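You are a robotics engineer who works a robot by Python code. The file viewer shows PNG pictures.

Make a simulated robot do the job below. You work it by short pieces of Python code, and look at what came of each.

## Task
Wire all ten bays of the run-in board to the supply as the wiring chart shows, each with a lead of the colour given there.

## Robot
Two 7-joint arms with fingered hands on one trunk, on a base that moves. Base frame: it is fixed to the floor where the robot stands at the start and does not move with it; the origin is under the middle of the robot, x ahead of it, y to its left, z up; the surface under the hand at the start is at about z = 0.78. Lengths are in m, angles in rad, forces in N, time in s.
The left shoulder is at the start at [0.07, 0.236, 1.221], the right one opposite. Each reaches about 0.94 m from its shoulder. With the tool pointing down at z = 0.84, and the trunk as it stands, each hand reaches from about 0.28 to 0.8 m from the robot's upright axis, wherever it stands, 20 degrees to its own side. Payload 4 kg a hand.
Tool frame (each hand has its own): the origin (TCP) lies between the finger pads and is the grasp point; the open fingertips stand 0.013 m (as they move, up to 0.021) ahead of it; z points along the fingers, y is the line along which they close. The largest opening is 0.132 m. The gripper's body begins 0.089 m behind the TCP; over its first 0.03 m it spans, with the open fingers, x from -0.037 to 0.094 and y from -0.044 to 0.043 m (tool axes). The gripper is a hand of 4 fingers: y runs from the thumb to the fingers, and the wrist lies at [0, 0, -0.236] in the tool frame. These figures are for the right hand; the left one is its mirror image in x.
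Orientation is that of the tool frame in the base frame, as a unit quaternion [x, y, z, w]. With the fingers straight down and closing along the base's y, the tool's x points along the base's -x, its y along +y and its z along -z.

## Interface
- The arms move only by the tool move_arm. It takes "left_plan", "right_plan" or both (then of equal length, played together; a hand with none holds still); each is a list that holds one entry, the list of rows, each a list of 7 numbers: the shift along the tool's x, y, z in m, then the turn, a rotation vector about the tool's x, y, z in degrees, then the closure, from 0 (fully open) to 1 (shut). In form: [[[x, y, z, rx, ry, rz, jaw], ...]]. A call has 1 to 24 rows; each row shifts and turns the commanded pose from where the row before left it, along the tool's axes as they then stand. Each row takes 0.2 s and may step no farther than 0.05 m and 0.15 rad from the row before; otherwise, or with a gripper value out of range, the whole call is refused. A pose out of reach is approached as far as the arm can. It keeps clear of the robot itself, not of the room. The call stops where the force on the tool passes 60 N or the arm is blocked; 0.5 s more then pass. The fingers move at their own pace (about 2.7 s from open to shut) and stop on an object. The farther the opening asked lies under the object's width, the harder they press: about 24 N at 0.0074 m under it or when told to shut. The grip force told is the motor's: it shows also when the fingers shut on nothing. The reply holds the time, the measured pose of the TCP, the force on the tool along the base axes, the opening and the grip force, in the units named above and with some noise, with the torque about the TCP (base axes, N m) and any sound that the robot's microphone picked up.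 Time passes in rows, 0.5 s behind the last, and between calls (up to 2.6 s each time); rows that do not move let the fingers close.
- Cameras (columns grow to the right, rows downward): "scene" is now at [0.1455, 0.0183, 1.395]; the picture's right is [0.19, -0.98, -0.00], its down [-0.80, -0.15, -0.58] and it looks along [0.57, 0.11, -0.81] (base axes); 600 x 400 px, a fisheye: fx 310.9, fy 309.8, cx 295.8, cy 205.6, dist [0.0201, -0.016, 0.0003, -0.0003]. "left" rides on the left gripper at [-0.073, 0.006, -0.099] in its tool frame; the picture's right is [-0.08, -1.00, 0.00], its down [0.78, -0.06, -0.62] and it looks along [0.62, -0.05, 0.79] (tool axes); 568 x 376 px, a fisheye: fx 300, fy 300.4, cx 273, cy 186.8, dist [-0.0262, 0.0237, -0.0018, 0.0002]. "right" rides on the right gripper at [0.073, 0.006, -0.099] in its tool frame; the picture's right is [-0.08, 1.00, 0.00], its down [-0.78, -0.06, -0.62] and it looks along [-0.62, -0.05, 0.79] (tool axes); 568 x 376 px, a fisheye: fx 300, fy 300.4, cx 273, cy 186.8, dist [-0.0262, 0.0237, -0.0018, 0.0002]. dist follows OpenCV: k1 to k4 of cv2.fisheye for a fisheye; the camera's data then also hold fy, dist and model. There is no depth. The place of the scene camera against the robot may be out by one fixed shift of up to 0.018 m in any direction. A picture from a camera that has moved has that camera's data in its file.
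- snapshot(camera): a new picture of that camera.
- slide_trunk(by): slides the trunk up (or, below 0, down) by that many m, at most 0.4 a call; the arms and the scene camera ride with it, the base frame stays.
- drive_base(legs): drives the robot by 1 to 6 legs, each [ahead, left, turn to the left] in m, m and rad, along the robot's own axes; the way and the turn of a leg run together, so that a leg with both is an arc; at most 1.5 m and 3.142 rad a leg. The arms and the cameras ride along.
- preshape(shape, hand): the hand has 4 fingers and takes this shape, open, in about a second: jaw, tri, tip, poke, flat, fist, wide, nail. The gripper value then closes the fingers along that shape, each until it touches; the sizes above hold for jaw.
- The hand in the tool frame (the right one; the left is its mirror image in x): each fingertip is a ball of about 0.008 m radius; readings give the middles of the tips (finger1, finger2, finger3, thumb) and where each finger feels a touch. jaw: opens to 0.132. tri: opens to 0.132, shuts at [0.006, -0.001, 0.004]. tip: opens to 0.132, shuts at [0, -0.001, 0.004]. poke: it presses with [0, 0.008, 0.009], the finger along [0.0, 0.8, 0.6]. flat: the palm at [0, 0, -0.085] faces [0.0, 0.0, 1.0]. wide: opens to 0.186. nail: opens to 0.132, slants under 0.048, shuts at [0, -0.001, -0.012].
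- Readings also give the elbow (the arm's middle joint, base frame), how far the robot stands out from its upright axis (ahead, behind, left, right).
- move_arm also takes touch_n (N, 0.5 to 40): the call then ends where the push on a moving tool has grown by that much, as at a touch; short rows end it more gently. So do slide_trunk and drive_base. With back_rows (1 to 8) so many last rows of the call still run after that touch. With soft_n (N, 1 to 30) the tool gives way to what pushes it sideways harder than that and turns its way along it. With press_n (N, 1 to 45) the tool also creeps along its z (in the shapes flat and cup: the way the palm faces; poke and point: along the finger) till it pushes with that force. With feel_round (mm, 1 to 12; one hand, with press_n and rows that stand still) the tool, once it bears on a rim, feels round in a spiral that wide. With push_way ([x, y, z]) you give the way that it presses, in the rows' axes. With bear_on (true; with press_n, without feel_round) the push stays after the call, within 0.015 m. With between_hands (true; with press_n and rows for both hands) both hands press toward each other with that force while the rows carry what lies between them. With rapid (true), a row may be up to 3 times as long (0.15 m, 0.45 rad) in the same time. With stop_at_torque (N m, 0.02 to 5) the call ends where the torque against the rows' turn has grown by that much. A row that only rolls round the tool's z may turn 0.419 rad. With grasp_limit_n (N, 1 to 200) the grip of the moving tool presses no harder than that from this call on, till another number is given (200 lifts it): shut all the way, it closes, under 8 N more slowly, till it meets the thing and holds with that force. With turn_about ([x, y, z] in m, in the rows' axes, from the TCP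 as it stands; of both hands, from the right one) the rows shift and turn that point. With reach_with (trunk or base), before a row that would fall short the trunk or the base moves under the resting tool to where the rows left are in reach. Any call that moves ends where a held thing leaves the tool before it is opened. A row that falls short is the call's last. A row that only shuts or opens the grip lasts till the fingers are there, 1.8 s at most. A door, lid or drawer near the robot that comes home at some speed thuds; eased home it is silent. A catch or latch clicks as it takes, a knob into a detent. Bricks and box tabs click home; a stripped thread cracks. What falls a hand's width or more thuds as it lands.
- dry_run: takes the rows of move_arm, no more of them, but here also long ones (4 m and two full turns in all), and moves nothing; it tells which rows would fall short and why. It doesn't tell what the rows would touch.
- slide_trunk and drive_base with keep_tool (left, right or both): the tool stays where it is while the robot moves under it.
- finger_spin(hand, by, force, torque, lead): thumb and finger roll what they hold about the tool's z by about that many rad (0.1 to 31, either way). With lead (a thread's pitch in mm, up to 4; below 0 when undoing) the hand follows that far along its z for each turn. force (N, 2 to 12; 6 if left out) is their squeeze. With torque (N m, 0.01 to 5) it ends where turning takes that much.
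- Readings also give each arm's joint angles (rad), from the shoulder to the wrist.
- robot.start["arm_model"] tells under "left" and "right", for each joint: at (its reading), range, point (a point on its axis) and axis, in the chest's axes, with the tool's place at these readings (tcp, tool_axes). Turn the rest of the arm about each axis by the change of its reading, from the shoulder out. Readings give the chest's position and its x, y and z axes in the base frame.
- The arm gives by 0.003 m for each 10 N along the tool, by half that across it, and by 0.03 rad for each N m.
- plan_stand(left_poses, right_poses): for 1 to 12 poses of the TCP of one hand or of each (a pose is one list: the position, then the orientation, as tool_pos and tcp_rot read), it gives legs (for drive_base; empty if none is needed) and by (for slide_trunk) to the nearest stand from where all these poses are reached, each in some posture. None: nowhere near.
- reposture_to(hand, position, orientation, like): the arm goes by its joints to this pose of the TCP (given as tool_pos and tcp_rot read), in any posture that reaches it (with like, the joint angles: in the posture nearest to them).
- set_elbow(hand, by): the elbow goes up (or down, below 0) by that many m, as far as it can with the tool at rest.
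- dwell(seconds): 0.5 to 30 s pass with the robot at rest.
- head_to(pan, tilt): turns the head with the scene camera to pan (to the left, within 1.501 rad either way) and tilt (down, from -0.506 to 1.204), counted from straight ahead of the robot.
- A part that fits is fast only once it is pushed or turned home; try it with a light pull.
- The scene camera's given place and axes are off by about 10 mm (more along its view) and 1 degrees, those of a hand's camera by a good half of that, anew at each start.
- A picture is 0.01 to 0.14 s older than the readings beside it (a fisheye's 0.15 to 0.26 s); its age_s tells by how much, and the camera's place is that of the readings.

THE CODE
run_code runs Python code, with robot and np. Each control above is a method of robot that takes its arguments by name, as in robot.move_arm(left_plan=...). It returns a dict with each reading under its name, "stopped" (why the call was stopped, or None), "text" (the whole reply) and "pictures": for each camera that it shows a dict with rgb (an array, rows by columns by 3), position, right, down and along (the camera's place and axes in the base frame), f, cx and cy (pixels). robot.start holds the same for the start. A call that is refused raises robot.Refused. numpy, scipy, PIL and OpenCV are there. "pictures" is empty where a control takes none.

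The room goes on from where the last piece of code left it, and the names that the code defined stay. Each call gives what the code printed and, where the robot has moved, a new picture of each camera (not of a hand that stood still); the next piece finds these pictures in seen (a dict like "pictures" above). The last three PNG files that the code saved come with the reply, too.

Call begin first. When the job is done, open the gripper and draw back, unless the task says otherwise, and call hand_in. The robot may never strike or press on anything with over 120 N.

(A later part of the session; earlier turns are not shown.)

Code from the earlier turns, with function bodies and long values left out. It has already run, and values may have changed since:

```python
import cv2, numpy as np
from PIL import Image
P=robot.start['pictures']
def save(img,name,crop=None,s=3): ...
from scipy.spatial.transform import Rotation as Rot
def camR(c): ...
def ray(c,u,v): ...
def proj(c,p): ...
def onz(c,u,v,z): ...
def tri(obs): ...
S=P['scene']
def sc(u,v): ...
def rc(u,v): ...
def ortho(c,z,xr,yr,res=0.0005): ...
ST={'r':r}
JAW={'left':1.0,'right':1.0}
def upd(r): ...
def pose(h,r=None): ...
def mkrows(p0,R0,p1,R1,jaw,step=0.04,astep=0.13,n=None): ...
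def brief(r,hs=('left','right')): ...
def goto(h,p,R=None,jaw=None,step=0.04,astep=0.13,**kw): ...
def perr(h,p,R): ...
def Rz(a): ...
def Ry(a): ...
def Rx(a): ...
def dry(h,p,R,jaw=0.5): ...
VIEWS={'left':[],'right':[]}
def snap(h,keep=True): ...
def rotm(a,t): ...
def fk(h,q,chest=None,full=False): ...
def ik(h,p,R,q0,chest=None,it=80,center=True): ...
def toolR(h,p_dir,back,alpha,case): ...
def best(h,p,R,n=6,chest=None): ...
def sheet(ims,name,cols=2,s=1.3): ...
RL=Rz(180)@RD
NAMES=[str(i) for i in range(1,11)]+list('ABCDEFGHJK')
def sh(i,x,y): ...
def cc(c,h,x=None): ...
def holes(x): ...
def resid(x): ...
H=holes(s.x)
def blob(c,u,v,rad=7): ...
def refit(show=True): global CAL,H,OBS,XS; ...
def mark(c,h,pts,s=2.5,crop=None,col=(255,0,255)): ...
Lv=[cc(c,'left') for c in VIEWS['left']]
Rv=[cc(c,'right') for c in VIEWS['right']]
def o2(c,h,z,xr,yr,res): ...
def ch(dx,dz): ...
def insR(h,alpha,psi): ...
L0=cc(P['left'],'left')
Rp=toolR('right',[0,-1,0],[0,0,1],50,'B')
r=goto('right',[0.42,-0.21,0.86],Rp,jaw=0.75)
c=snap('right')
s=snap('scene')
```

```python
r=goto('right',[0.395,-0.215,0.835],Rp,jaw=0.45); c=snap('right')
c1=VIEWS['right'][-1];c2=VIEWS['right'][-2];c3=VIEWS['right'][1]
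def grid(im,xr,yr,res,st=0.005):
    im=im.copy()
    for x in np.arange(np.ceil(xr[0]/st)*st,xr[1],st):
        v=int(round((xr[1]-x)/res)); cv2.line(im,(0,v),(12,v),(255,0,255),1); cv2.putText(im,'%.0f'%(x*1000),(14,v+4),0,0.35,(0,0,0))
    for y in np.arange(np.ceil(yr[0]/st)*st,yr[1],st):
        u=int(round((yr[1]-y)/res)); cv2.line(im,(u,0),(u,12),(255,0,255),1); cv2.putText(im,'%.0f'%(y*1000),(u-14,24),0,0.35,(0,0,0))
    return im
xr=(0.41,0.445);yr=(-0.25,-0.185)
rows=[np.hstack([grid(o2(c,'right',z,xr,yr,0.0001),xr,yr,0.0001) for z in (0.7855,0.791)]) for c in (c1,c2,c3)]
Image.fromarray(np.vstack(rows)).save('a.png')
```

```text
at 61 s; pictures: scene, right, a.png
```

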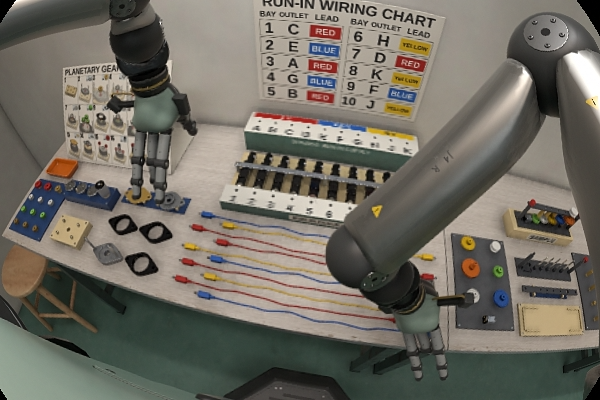

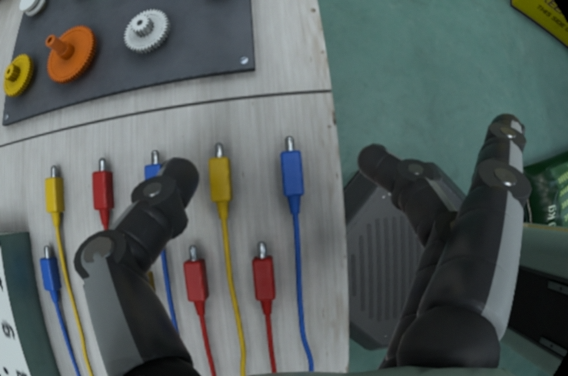

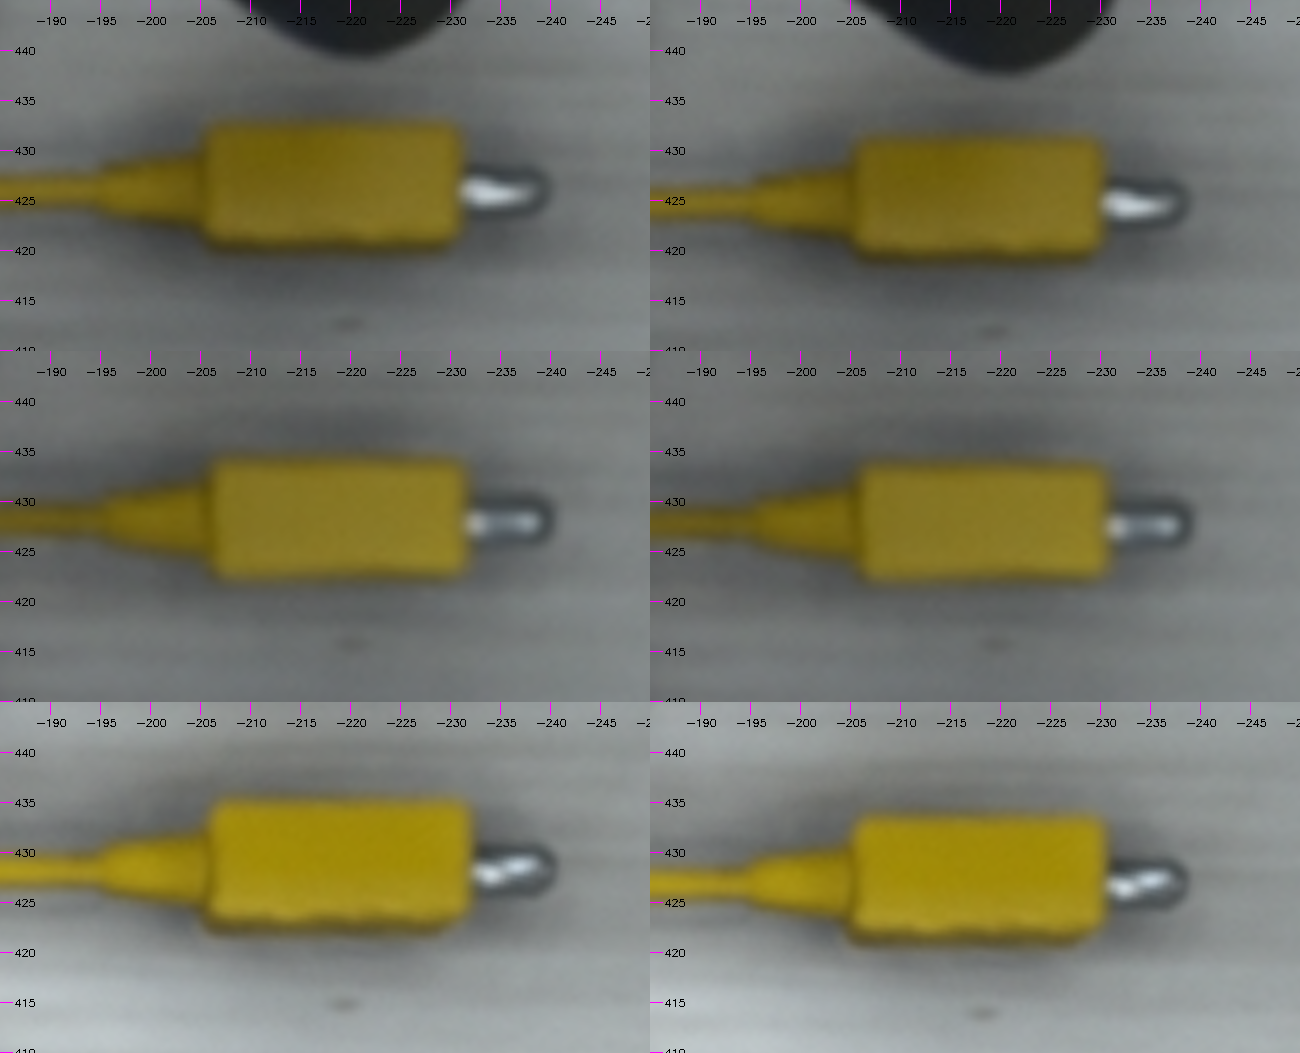

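```python
print(c1['tp'],c1['position'],c1['age_s'])
ims=[]
for i in range(6):
    c=snap('right',False); print(ST['r']['time_s'],c['tp'],c['position'],c['age_s'],ST['r']['right_joint angles'],ST['r']['chest position'])
    ims.append(grid(o2(c,'right',0.7855,xr,yr,0.0001),xr,yr,0.0001))
sheet(ims,'a.png',2,1)
```

```text
[ 0.3932 -0.2157  0.8327] [ 0.386  -0.2076  0.9551] 0.189
61.2 [ 0.3933 -0.2157  0.8328] [ 0.3861 -0.2077  0.9552] 0.2 [1.871, -0.131, -2.4, 2.183, -1.276, 0.18, 0.531] [0.0745, 0.0003, 1.2202]
61.7 [ 0.3933 -0.2158  0.8328] [ 0.3861 -0.2077  0.9552] 0.21 [1.871, -0.131, -2.4, 2.183, -1.276, 0.18, 0.531] [0.0744, 0.0003, 1.2202]
62.2 [ 0.3933 -0.2157  0.8328] [ 0.3861 -0.2077  0.9552] 0.188 [1.871, -0.131, -2.4, 2.183, -1.276, 0.18, 0.531] [0.0744, 0.0003, 1.2202]
62.8 [ 0.3933 -0.2157  0.8328] [ 0.386  -0.2077  0.9552] 0.198 [1.871, -0.131, -2.4, 2.183, -1.276, 0.18, 0.531] [0.0744, 0.0003, 1.2202]
63.3 [ 0.3933 -0.2157  0.8328] [ 0.3861 -0.2077  0.9552] 0.209 [1.871, -0.131, -2.4, 2.183, -1.276, 0.18, 0.531] [0.0745, 0.0003, 1.2202]
63.8 [ 0.3933 -0.2157  0.8328] [ 0.3861 -0.2077  0.9552] 0.186 [1.871, -0.131, -2.4, 2.183, -1.276, 0.18, 0.531] [0.0745, 0.0003, 1.2202]
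at 64 s; pictures: scene, a.png
```

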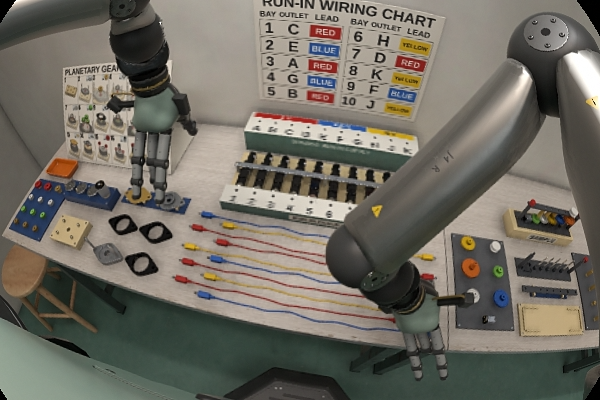

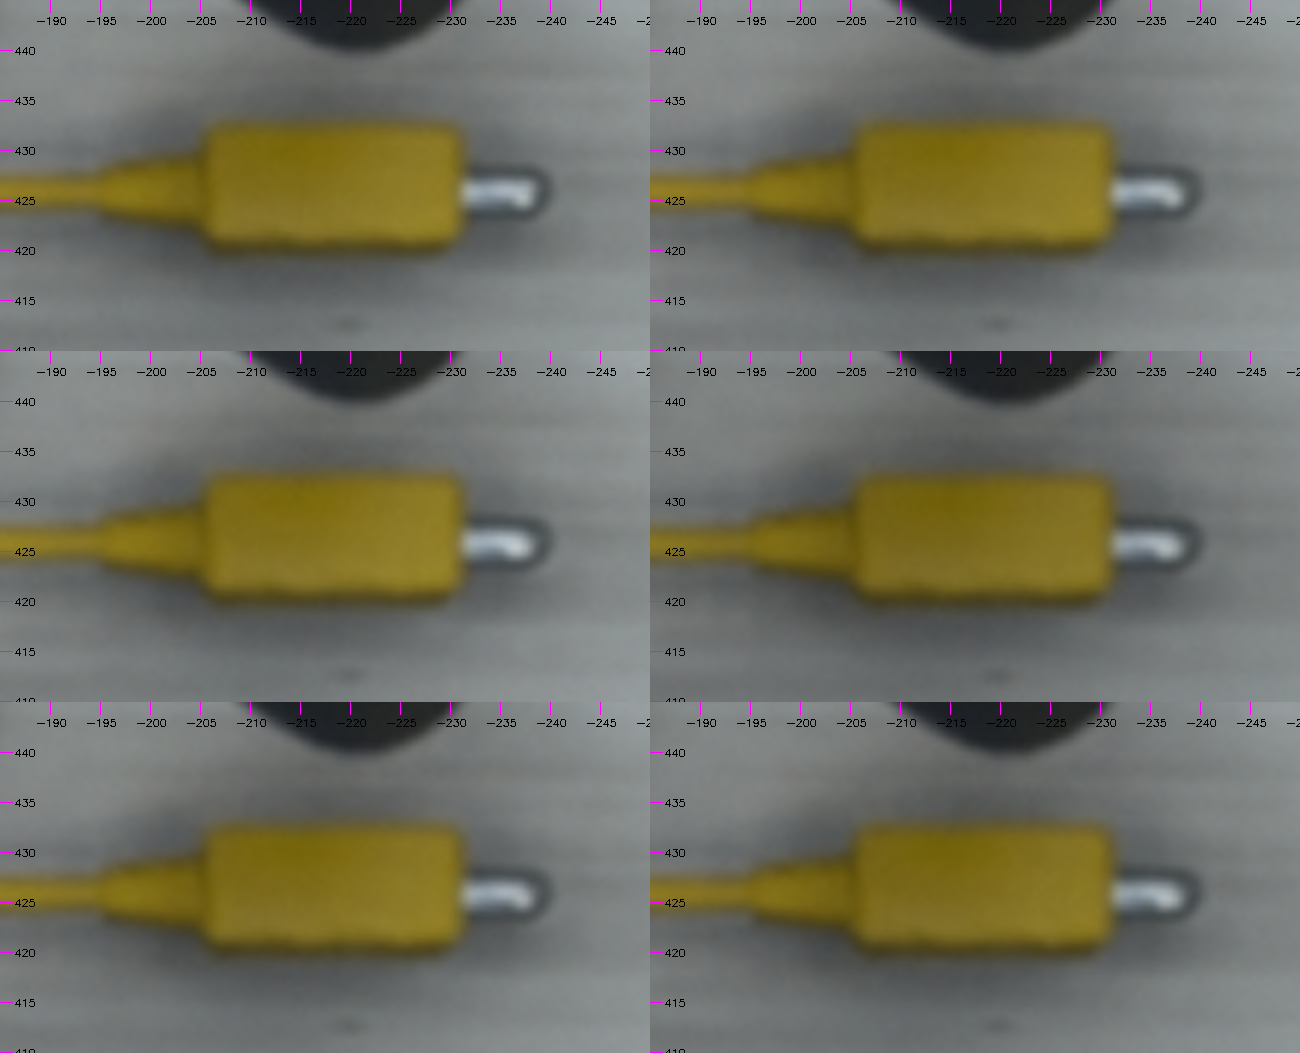

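```python
from scipy.ndimage import gaussian_filter
PL,PW,PIN,SR=0.025,0.0112,0.009,0.010
def chroma(img,col):
    f=img.astype(np.float32);R_,G_,B_=f[...,0],f[...,1],f[...,2]
    if col=='blue': return B_-R_
    if col=='red': return np.minimum(R_-G_,(R_-B_)*1.2)-2*np.clip(G_-B_-12,0,None)
    return np.minimum(G_-B_,R_-B_)
def plugparts(L=None,W=None):
    L=L or PL;W=W or PW
    b=0.0008
    box=np.array([[sx*(L/2-b*(k!=0)),sy*(W/2-b*(k!=1)),sz*(W/2-b*(k!=2))] for sx in(-1,1) for sy in(-1,1) for sz in(-1,1) for k in range(3)])
    a=np.linspace(0,2*np.pi,12,endpoint=False);ring=lambda x,r:np.stack([np.full(12,x),r*np.cos(a),r*np.sin(a)],1)
    cone=np.r_[ring(-L/2,0.0035),ring(-L/2-SR,0.0021)]
    pin=np.r_[ring(L/2,0.0024),ring(L/2+PIN-0.002,0.0024),ring(L/2+PIN-0.0007,0.0017),ring(L/2+PIN,0.0005)]
    return box,cone,pin
def sil(c,parts,p,R,win,ss=6,blur=0.9):
    x0,y0,x1,y1=win;im=np.zeros(((y1-y0)*ss,(x1-x0)*ss),np.uint8)
    for q in parts:
        uv=(proj(c,q@R.T+p)-[x0,y0]+.5)*ss-.5
        hull=cv2.convexHull(uv.astype(np.float32))[:,0]
        cv2.fillConvexPoly(im,np.round(hull*16).astype(np.int32),255,cv2.LINE_8,4)
    return gaussian_filter(cv2.resize(im,(x1-x0,y1-y0),interpolation=cv2.INTER_AREA).astype(np.float32)/255,blur)
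def prep(c,col,p,R,m=9):
    parts=plugparts()[:2];uv=proj(c,np.vstack(parts)@R.T+p)
    win=(max(0,int(uv[:,0].min())-m),max(0,int(uv[:,1].min())-m),min(568,int(uv[:,0].max())+m+1),min(376,int(uv[:,1].max())+m+1))
    img=c['rgb'][win[1]:win[3],win[0]:win[2]];ch=chroma(img,col)
    s0=sil(c,parts,p,R,win)
    hi=np.percentile(ch[s0>0.8],60);lo=np.percentile(ch[s0<0.02],40)
    t=np.clip(((ch-lo)/(hi-lo)-0.1)/0.7,0,1)
    w=cv2.dilate((s0>0.3).astype(np.uint8),np.ones((11,11),np.uint8)).astype(np.float32)
    return win,t,w
def gn(f,x,h,it=8):
    x=np.array(x,float);h=np.array(h,float)
    for k in range(it):
        r0=f(x);J=np.stack([(f(x+h*e)-f(x-h*e))/2 for e in np.eye(len(x))],1)
        w=1/np.sqrt(1+(r0/0.35)**2)
        d=-np.linalg.solve((J.T*w)@J+1e-4*np.eye(len(x)),(J.T*w)@r0);d/=max(1,np.abs(d).max()/6);x+=d*h
        if np.abs(d).max()<0.05:break
    return x,f(x)
ZT=0.780
def findplug(c,col,p0,yaw0,rad=0.012):
    # coarse search on the rectified picture
    res=0.0005;xr=(p0[0]-0.04,p0[0]+0.04);yr=(p0[1]-0.04,p0[1]+0.04)
    o=ortho(c,ZT+0.009,xr,yr,res);ch=chroma(o,col);ch=np.clip(ch/np.percentile(ch,99),0,1)
    n=ch.shape[0];bst=None
    for ya in yaw0+np.arange(-30,31,6):
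        k=np.zeros((81,81),np.float32);I,Jj=np.mgrid[-40:41,-40:41];X=-I*res;Y=-Jj*res
        a=X*np.cos(np.radians(ya))+Y*np.sin(np.radians(ya));b=-X*np.sin(np.radians(ya))+Y*np.cos(np.radians(ya))
        k[(abs(a)<PL/2+.004)&(abs(b)<PW/2+.003)]=-0.5;k[(abs(a)<PL/2)&(abs(b)<PW/2)]=1
        sc_=cv2.filter2D(ch,-1,k);I,Jj=np.mgrid[:ch.shape[0],:ch.shape[1]]
        sc_[np.hypot(xr[1]-I*res-p0[0],yr[1]-Jj*res-p0[1])>rad]=-1e9
        i,j=np.unravel_index(sc_.argmax(),sc_.shape)
        if bst is None or sc_[i,j]>bst[0]: bst=(sc_[i,j],xr[1]-i*res,yr[1]-j*res,ya)
    x=np.array(bst[1:])
    for rep in range(2):
        P_=lambda x:(np.array([x[0],x[1],ZT+PW/2]),Rz(x[2]))
        win,t,w=prep(c,col,*P_(x));parts=plugparts()[:2]
        x,rs=gn(lambda x:((sil(c,parts,*P_(x),win)-t)*w).ravel(),x,[.0003,.0003,1.5])
    return x,float(np.sqrt((rs**2).sum()/t.sum()))
for c in (c1,c2,c3): print(findplug(cc(c,'right'),'yellow',[0.427,-0.218],-90))
for p in [[0.42,-0.215,0.835],[0.42,-0.215,0.86],[0.395,-0.215,0.86],[0.41,-0.19,0.85],[0.43,-0.23,0.85],[0.395,-0.215,0.835]]:
    r=goto('right',p,Rp); c=snap('right'); e=perr('right',p,Rp)
    print(p,e[0],e[1],findplug(cc(c,'right'),'yellow',[0.427,-0.218],-90))
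```

```text
(array([  0.4263,  -0.2177, -89.4509]), 0.1789766550064087)
(array([  0.4282,  -0.2182, -89.9707]), 0.14664435386657715)
(array([  0.4285,  -0.2181, -89.6122]), 0.1990523785352707)
[0.42, -0.215, 0.835] [-0.3  0.4 -0.5] [0.1584 0.2076 0.0968] (array([  0.4276,  -0.2187, -90.335 ]), 0.16382946074008942)
[0.42, -0.215, 0.86] [1.5 0.1 1.8] [-0.2016  0.1523 -0.0554] (array([  0.4275,  -0.218 , -89.993 ]), 0.17316320538520813)
[0.395, -0.215, 0.86] [ 0.3 -2.  -0.6] [-0.2016 -0.4569  0.1663] (array([  0.427 ,  -0.2184, -89.5045]), 0.17482180893421173)
[0.41, -0.19, 0.85] [-1.   0.3 -2.3] [ 0.207   0.2563 -0.007 ] (array([  0.4268,  -0.2184, -89.8115]), 0.15783092379570007)
[0.43, -0.23, 0.85] [ 0.6  1.4 -0.3] [ 0.0822 -0.1315 -0.1245] (array([  0.4272,  -0.2183, -90.1275]), 0.17980141937732697)
[0.395, -0.215, 0.835] [1.3 0.  1.5] [-0.0977  0.1038  0.0484] (array([  0.4268,  -0.2187, -89.8084]), 0.17311808466911316)
at 72 s; pictures: scene, right
```

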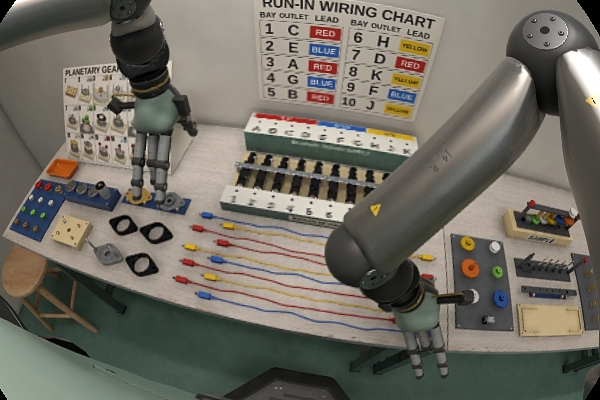

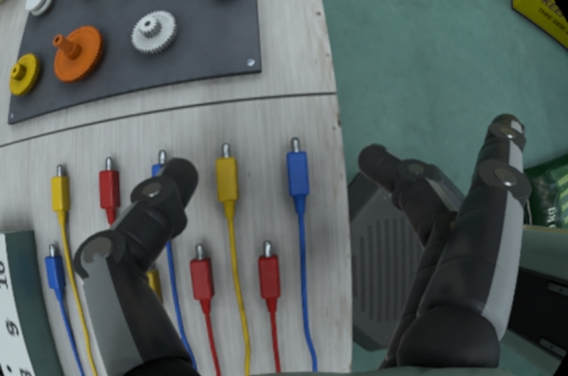

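```python
TIP=np.array([0,-0.0007,0.0045])
h='right'
c=snap('right'); x,e=findplug(cc(c,h),'blue',[0.385,-0.218],-90); print(x,e)
d=np.array([np.cos(np.radians(x[2])),np.sin(np.radians(x[2])),0])
Rp=toolR(h,d,[0,0,1],48,'B')
pc=np.array([x[0],x[1],ZT+0.008])-0.002*d
r=goto(h,pc-Rp@TIP+[0,0,0.015],Rp,jaw=0.83); r=upd(robot.dwell(seconds=1.0))
c=snap('right'); x,e=findplug(cc(c,h),'blue',x,x[2]); print(x,e, ST['r']['right_fingertips'],ST['r']['right_width'])
pc=np.array([x[0],x[1],ZT+0.008])-0.002*d
r=goto(h,pc-Rp@TIP+[0,0,0.005],Rp); print(perr(h,pc-Rp@TIP,Rp))
p,R=pose(h)
r=goto(h,p-[0,0,0.008],R,step=0.001,touch_n=2.0); print(r['text'])
p,R=pose(h); print(np.array(r['right_fingertips'])@R.T+p)
c=snap('right'); save(c['rgb'],'a.png',(140,80,420,280),4)
```

```text
[  0.3846  -0.2188 -89.9385] 0.15539048612117767
[  0.3854  -0.2188 -90.1533] 0.15071691572666168 [[0.0231, 0.1028, -0.0112], [0.0007, 0.0188, 0.0047], [-0.0229, 0.102, -0.0126], [0.0004, -0.0203, 0.003]] 0.0226
(array([-2.2076,  0.1029,  4.4558]), array([-0.0983, -0.0581, -0.2128]))
STOPPED stopped in row 3 (right hand): the force on the tool changed by as much as was asked; the commanded pose now lies on the row's line, as far along as the tool got
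time_s: 76.2
left_tool_pos: [0.554, 0.3009, 0.9992]
left_tcp_rot: [0.709, -0.705, -0.001, 0.0]
left_wrist_force: [0.1, 0.1, -0.4]
left_ft_torque: [0.01, 0.02, 0.03]
left_width: 0.1321
left_finger_force: 0.1
left_shape: tip
left_fingertips: [[-0.023, 0.1032, -0.0112], [0.0003, 0.0741, 0.0063], [0.0234, 0.1025, -0.0124], [0.0001, -0.0759, 0.0051]]
left_joint angles: [2.309, 0.857, -2.276, 1.991, -1.285, 0.37, -0.548]
left_elbow: [0.336, 0.4813, 1.3714]
right_tool_pos: [0.3833, -0.2143, 0.7948]
right_tcp_rot: [-0.659, 0.661, -0.254, -0.254]
right_wrist_force: [0.0, 0.1, 1.8]
right_ft_torque: [0.0, -0.03, 0.02]
right_width: 0.0227
right_finger_force: 0.0
right_shape: tip
right_fingertips: [[0.0231, 0.1028, -0.0112], [0.0007, 0.0188, 0.0047], [-0.0229, 0.102, -0.0126], [0.0004, -0.0203, 0.003]]
right_touch: [-, -, -, [-0.0062, -0.023, 0.0136]]
right_joint angles: [1.744, -0.208, -2.47, 2.087, -1.278, 0.138, 0.557]
right_elbow: [0.4789, -0.1453, 1.258]
right joints allow a turn about the tool's z of: [2.443, -3.491]
trunk travel left (down, up): [-0.702, 0.238]
robot x, y, heading: [0.0722, -0.0004, 0.002]
stands out: [0.571, 0.288, 0.567, 0.302]
chest position: [0.0743, 0.0028, 1.2231]
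chest axes: [[1.0, 0.0, -0.0032], [0.0, 1.0, -0.0015], [0.0032, 0.0015, 1.0]]
head pan, tilt: [0.19, 0.942]
stopped in row 3 (right hand): the force on the tool changed by as much as was asked; the commanded pose now lies on the row's line, as far along as the tool got
[[ 0.2805 -0.2237  0.8185]
 [ 0.3645 -0.2179  0.7918]
 [ 0.2814 -0.1886  0.7887]
 [ 0.4036 -0.2167  0.7929]]
at 77 s; pictures: scene, right, a.png
```

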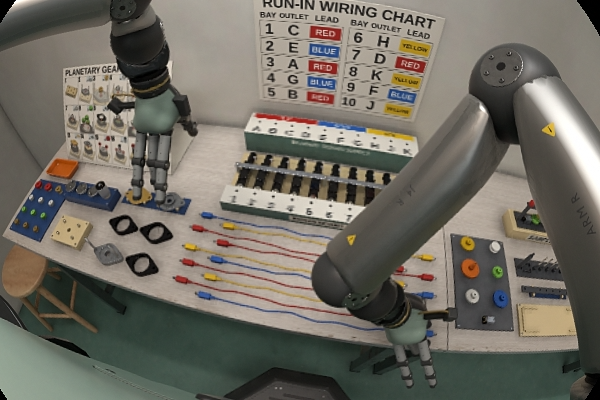

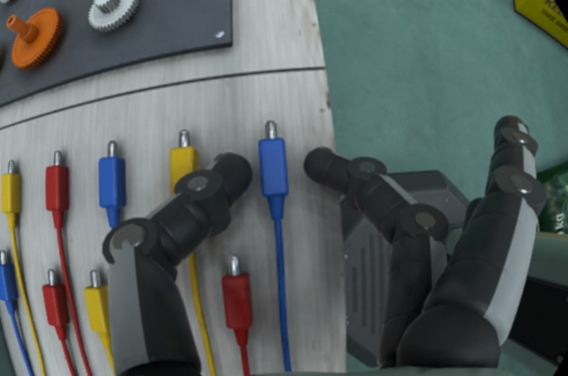

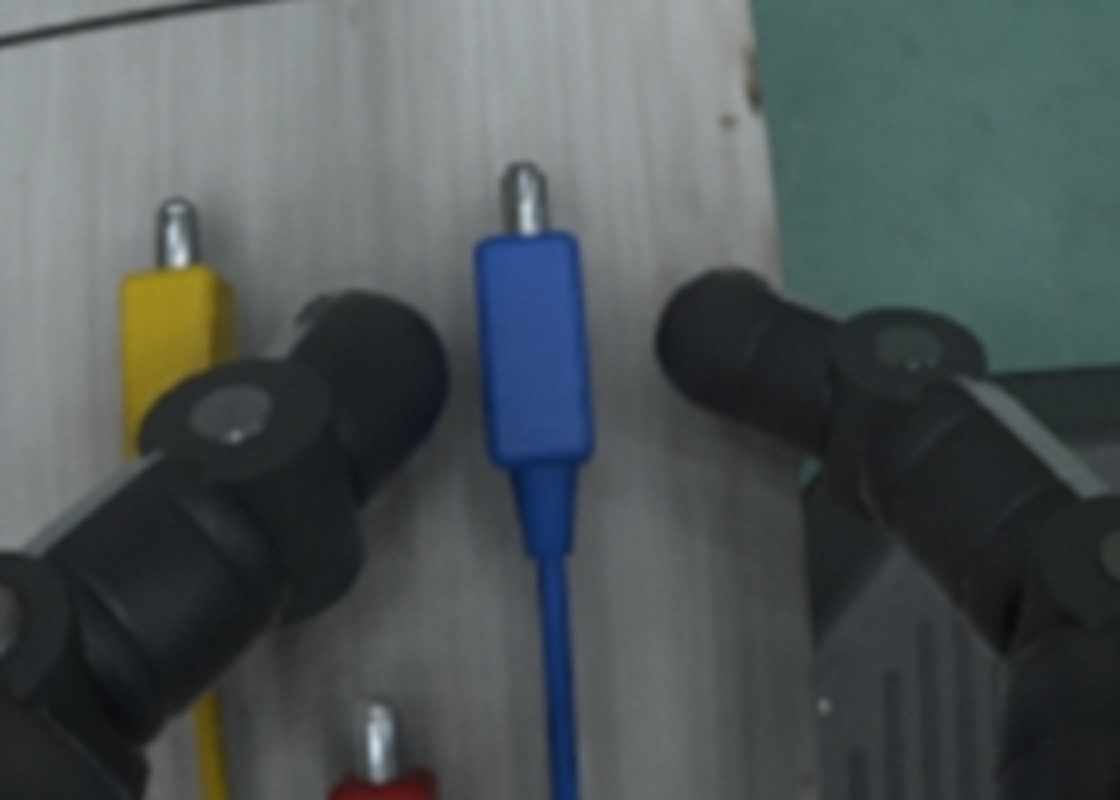

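```python
p,R=pose(h)
r=goto(h,p+[0.0008,0,0.0003],R)
JAW[h]=1.0
r=upd(robot.move_arm(right_plan=[[[0,0,0,0,0,0,1.0]]*4],grasp_limit_n=6))
def tips(h):
    r=ST['r'];p,R=pose(h); print(h,'w',r[h+'_width'],'g',r[h+'_finger_force'],'F',r.get(h+'_mean force',r[h+'_wrist_force']),'p',p,'\n tips',r[h+'_fingertips'],'\n touch',r.get(h+'_touch'))
tips(h); c=snap(h,False); ims=[c['rgb'][80:280,140:420]]
p,R=pose(h)
r=goto(h,p+[0,0,0.02],R,step=0.005); tips(h); c=snap(h,False); ims.append(c['rgb'][80:280,140:420])
sheet(ims,'a.png',2,3)
```

```text
right w 0.0077 g 3.0 F [-0.1, 0.09, 0.39] p [ 0.3846 -0.2138  0.7952] 
 tips [[0.0229, 0.0896, -0.0023], [-0.0002, 0.0126, 0.0049], [-0.0225, 0.0895, -0.0023], [0.0001, -0.0136, 0.004]] 
 touch [None, [-0.0001, 0.0062, 0.0044], None, [-0.0013, -0.0087, 0.0058]]
right w 0.0073 g 3.5 F [0.7, -0.4, -0.1] p [ 0.3848 -0.2143  0.8148] 
 tips [[0.0229, 0.0896, -0.0023], [-0.0002, 0.0126, 0.0049], [-0.0225, 0.0895, -0.0023], [0.0001, -0.0136, 0.004]] 
 touch [None, [-0.0004, 0.006, 0.0042], None, [0.0001, -0.0054, 0.0041]]
at 82 s; pictures: scene, right, a.png
```

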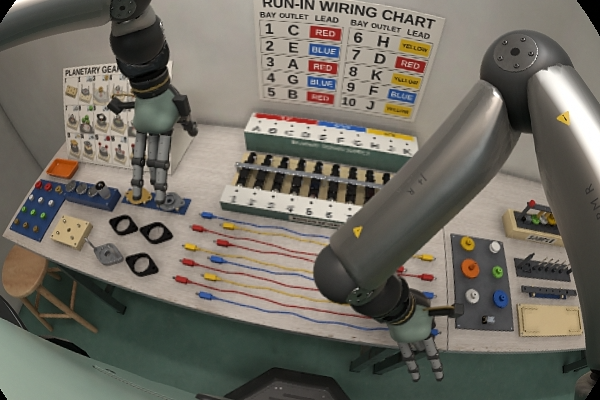

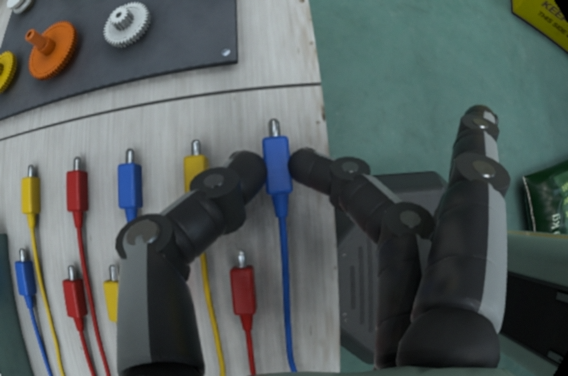

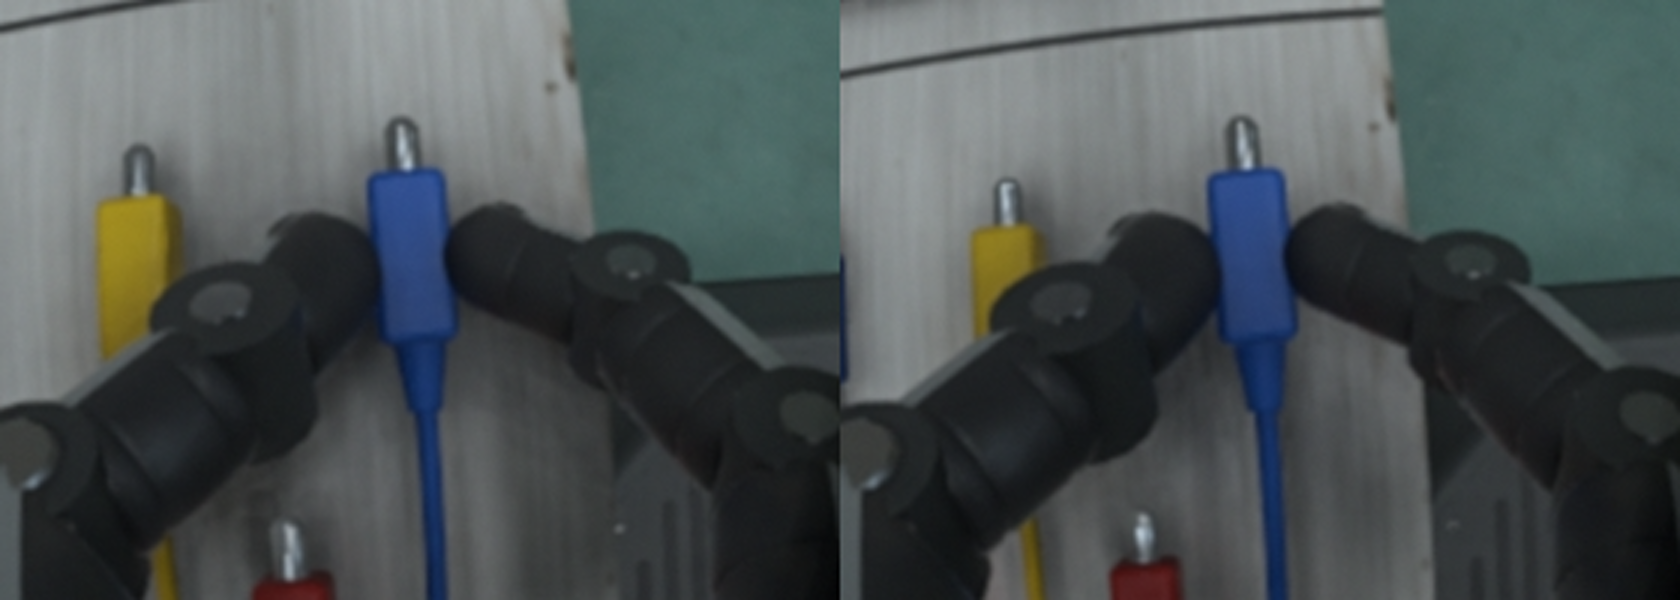

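```python
ims=[]
p,R=pose(h); r=goto(h,p-[0,0,0.012],R,step=0.005)
for g in [10,16,24]:
    r=upd(robot.move_arm(right_plan=[[[0,0,0,0,0,0,1.0]]*4],grasp_limit_n=g)); tips(h)
    c=snap(h,False); ims.append(c['rgb'][80:280,140:420])
sheet(ims,'a.png',2,2.5)
```

```text
right w 0.0077 g 4.6 F [0.3, -0.2, -0.09] p [ 0.3837 -0.2161  0.8026] 
 tips [[0.022, 0.0899, -0.0028], [-0.0002, 0.0126, 0.0049], [-0.023, 0.0899, -0.0031], [0.0001, -0.0136, 0.004]] 
 touch [None, [0.0005, 0.0065, 0.0054], None, [0.0003, -0.0065, 0.0042]]
right w 0.0066 g 7.4 F [-0.19, 0.17, -0.23] p [ 0.3837 -0.2161  0.8026] 
 tips [[0.0226, 0.0792, 0.003], [0.0, 0.0116, 0.0048], [-0.0224, 0.0793, 0.0029], [0.0002, -0.0129, 0.0039]] 
 touch [None, [0.0, 0.0067, 0.0055], None, [0.0002, -0.0065, 0.0044]]
right w 0.0074 g 10.6 F [0.07, 0.03, 0.05] p [ 0.3837 -0.2161  0.8026] 
 tips [[0.0231, 0.0783, 0.004], [0.0, 0.0116, 0.0048], [-0.0229, 0.0781, 0.0037], [0.0004, -0.0128, 0.0032]] 
 touch [None, [0.0003, 0.0058, 0.0057], None, [-0.0002, -0.0063, 0.0046]]
at 87 s; pictures: scene, right, a.png
```

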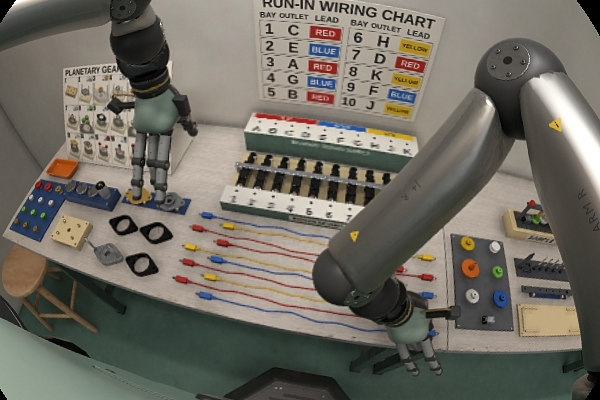

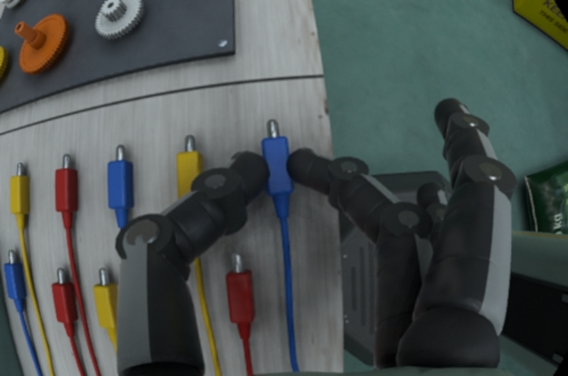

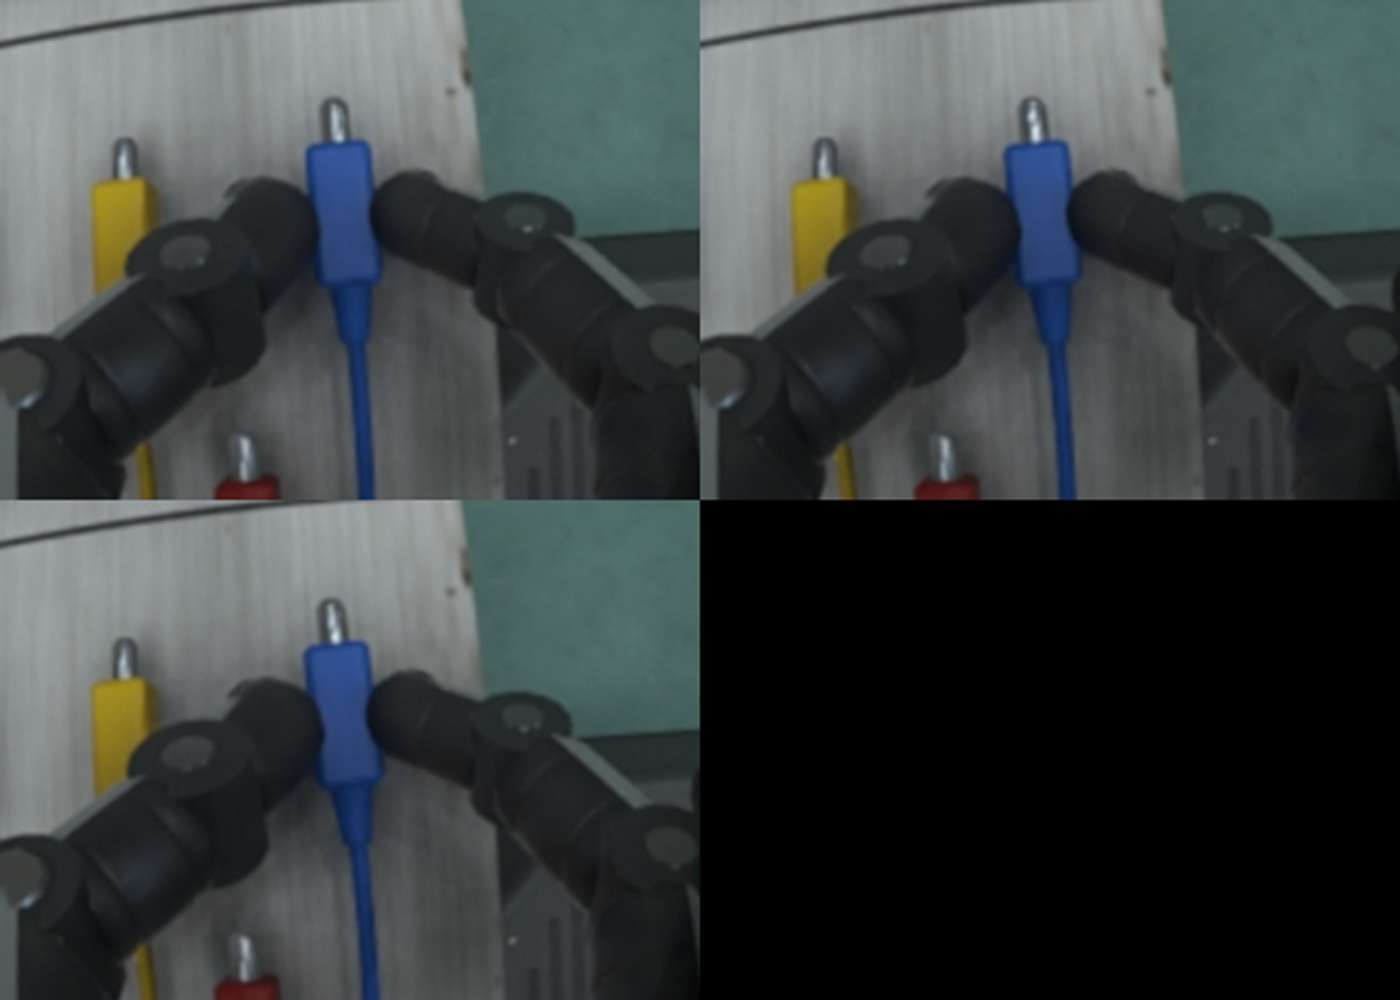

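```python
def pick_dir(h): return np.array([0,-1.,0]) if h=='right' else np.array([0,1.,0])
p,R=pose(h)
# plug frame in the tool frame (x: to the pin, z: former up)
G={}
G[h]=dict(col='blue',R=R.T@Rz(-90.15),p=Rp.T@(np.array([0.3854,-0.2188,ZT+0.0006+PW/2])-[0.3846,-0.2138,0.7952]))
def inhand(h,views,sp=(0.003,0.002,0.0007),sr=(3,3,5),ref=None):
    """views: list of (calibrated camera, tool pos, tool R). offsets in the plug frame"""
    g=ref or G[h];parts=plugparts()[:2]
    def P_(x,tp,tR): return tp+tR@(g['p']+g['R']@x[:3]),tR@g['R']@Rot.from_rotvec(np.radians(x[3:6])).as_matrix()
    x=np.zeros(6)
    for rep in range(2):
        pre=[]
        for c,tp,tR in views:
            win,t,w=prep(c,g['col'],*P_(x,tp,tR))
            img=c['rgb'][win[1]:win[3],win[0]:win[2]].astype(float)
            dark=(img.max(2)<62)&(t<0.3)
            w=w*(1-cv2.dilate(dark.astype(np.uint8),np.ones((3,3),np.uint8)))
            pre.append((c,tp,tR,win,t,w))
        f=lambda x:np.concatenate([((sil(c,parts,*P_(x,tp,tR),win)-t)*w).ravel() for c,tp,tR,win,t,w in pre]+[0.5*x/np.r_[sp,sr]])
        x,rs=gn(f,x,[.0002,.0002,.0004,2,2,1])
    g2=dict(g);g2['p']=g['p']+g['R']@x[:3];g2['R']=g['R']@Rot.from_rotvec(np.radians(x[3:6])).as_matrix()
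    return g2,x*[1e3,1e3,1e3,1,1,1],float(np.sqrt((rs**2).sum()/sum(q[4].sum() for q in pre)))
def draw(c,items,center,half=(60,50),s=6,pts=()):
    uv=proj(c,center);x0=int(np.clip(uv[0]-half[0],0,c['rgb'].shape[1]-2*half[0]));y0=int(np.clip(uv[1]-half[1],0,c['rgb'].shape[0]-2*half[1]))
    im=cv2.resize(c['rgb'][y0:y0+2*half[1],x0:x0+2*half[0]],None,fx=s,fy=s,interpolation=cv2.INTER_CUBIC)
    im=(255*(im/255.)**0.75).astype(np.uint8)
    for p,R in items:
        for q in plugparts():
            u=(proj(c,q@R.T+p)-[x0,y0]+.5)*s-.5;hull=cv2.convexHull(u.astype(np.float32))[:,0]
            cv2.polylines(im,[np.round(hull).astype(np.int32)],True,(0,255,0),1)
    for p in pts:
        u=(proj(c,p)-[x0,y0]+.5)*s-.5;cv2.drawMarker(im,(int(round(u[0])),int(round(u[1]))),(255,0,255),cv2.MARKER_CROSS,10,1)
    return im
def plugw(h,g=None,tp=None,tR=None):
    g=g or G[h]
    if tp is None: tp,tR=pose(h)
    return tp+tR@g['p'],tR@g['R']
print(G[h])
g2,x,e=inhand(h,[(cc(c,h),c['tp'],c['tR'])]);print(x,e);G[h]=g2
ims=[draw(cc(c,h),[plugw(h)],plugw(h)[0])]
Ri=insR(h,48,60)
Rm=Rot.from_matrix(R).as_matrix()@Rot.from_rotvec(0.5*Rot.from_matrix(R.T@Ri).as_rotvec()).as_matrix()
r=goto(h,[0.385,-0.19,0.86],R,step=0.02)
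r=goto(h,[0.42,-0.08,0.98],Rm,step=0.02,astep=0.08)
tips(h); s1=snap('scene')
print(dry(h,H[1]+[0,0,0.15],Ri)['text'])
r=goto(h,H[1]+[-0.03,-0.03,0.16],Ri,step=0.02,astep=0.08); brief(r); tips(h)
c=snap(h,False); g2,x,e=inhand(h,[(cc(c,h),c['tp'],c['tR'])]);print(x,e)
ims.append(draw(cc(c,h),[plugw(h,g2)],plugw(h)[0]))
sheet(ims,'a.png',2,1); save(s1['rgb'],'b.png',None,2)
```

```text
{'col': 'blue', 'R': array([[ 0.742 , -0.0007,  0.6704],
       [-0.    , -1.    , -0.001 ],
       [ 0.6704,  0.0007, -0.742 ]]), 'p': array([-0.0023, -0.0008,  0.01  ])}
[-3.1987 -2.433   4.6792  0.3562 -2.0869  1.9156] 0.15203361499981913
right w 0.0074 g 10.8 F [-0.5, 0.3, -0.6] p [ 0.4215 -0.0803  0.9811] 
 tips [[0.0231, 0.0783, 0.004], [0.0, 0.0116, 0.0048], [-0.0229, 0.0781, 0.0037], [0.0004, -0.0128, 0.0032]] 
 touch [None, [0.0007, 0.0054, 0.0047], None, [-0.0003, -0.0067, 0.0038]]
every row is in reach
right fingertips at the last pose, as now bent (base frame): [[0.565, 0.22, 0.943], [0.631, 0.201, 0.96], [0.58, 0.247, 0.978], [0.651, 0.188, 0.961]]
left p [0.5533 0.3011 0.9985] F [0.4, 0.2, -0.7] w 0.1321 g 0.0 q [2.311, 0.86, -2.276, 1.993, -1.286, 0.372, -0.548]
right p [0.6089 0.1627 0.9738] F [-0.6, 0.1, 0.1] w 0.0074 g 10.7 q [1.792, 0.288, -1.939, 1.904, -0.487, -0.323, 0.461]
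right w 0.0074 g 10.7 F [-0.6, 0.1, 0.1] p [0.6089 0.1627 0.9738] 
 tips [[0.0231, 0.0783, 0.004], [0.0, 0.0116, 0.0048], [-0.0229, 0.0781, 0.0037], [0.0004, -0.0128, 0.0032]] 
 touch [None, [-0.0001, 0.0052, 0.0048], None, [0.0007, -0.0066, 0.0042]]
[ 1.2864  0.4463  4.4538 -0.3756  7.4495 -0.1343] 0.22900218010921425
at 96 s; pictures: scene, right, a.png, b.png
```

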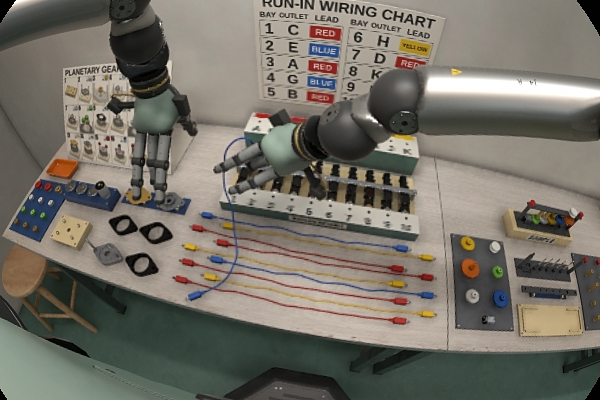

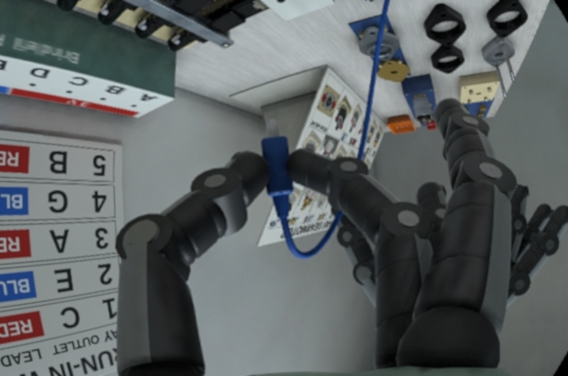

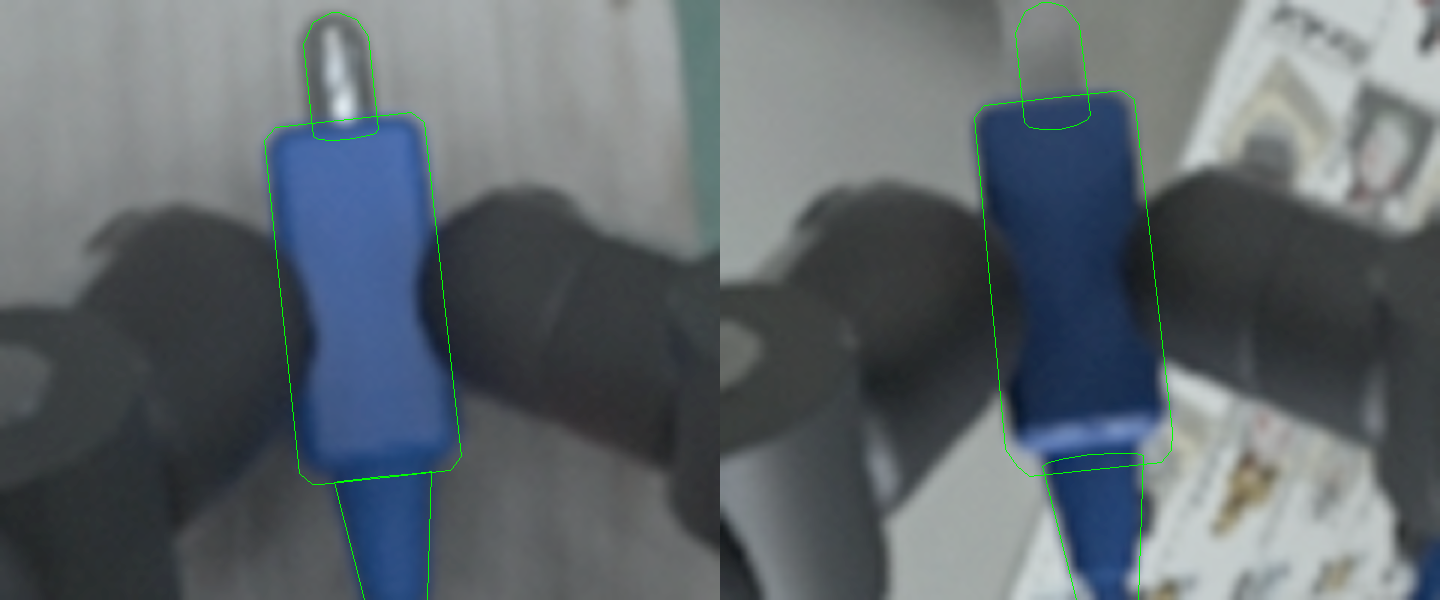

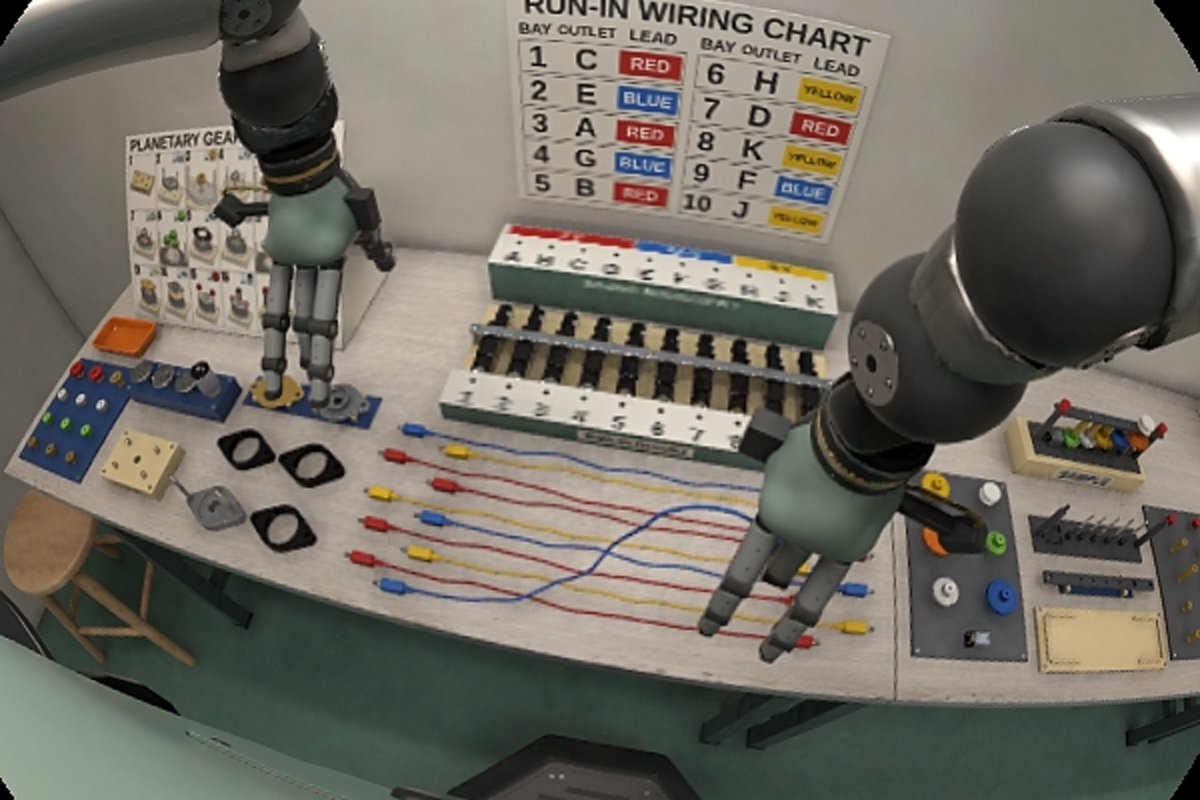

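```python
r=goto('left',[0.42,0.33,0.92],Rz(-90)@RL,jaw=0.3); brief(r)
c=snap('left',False); cl=cc(c,'left')
xr=(0.3,0.7);yr=(0.0,0.45)
Image.fromarray(grid(ortho(cl,ZT+0.009,xr,yr,0.0005),xr,yr,0.0005,0.02)).save('a.png'); save(c['rgb'],'b.png',None,2)
```

```text
left p [0.4196 0.3291 0.9205] F [-0.8, 0.0, -0.6] w 0.092 g 0.0 q [2.32, 1.22, -2.386, 2.433, -1.326, 0.077, -0.454]
right p [0.609  0.1616 0.9745] F [-0.7, -0.4, 0.6] w 0.0074 g 10.5 q [1.792, 0.29, -1.939, 1.902, -0.485, -0.321, 0.459]
at 98 s; pictures: scene, left, a.png, b.png
```

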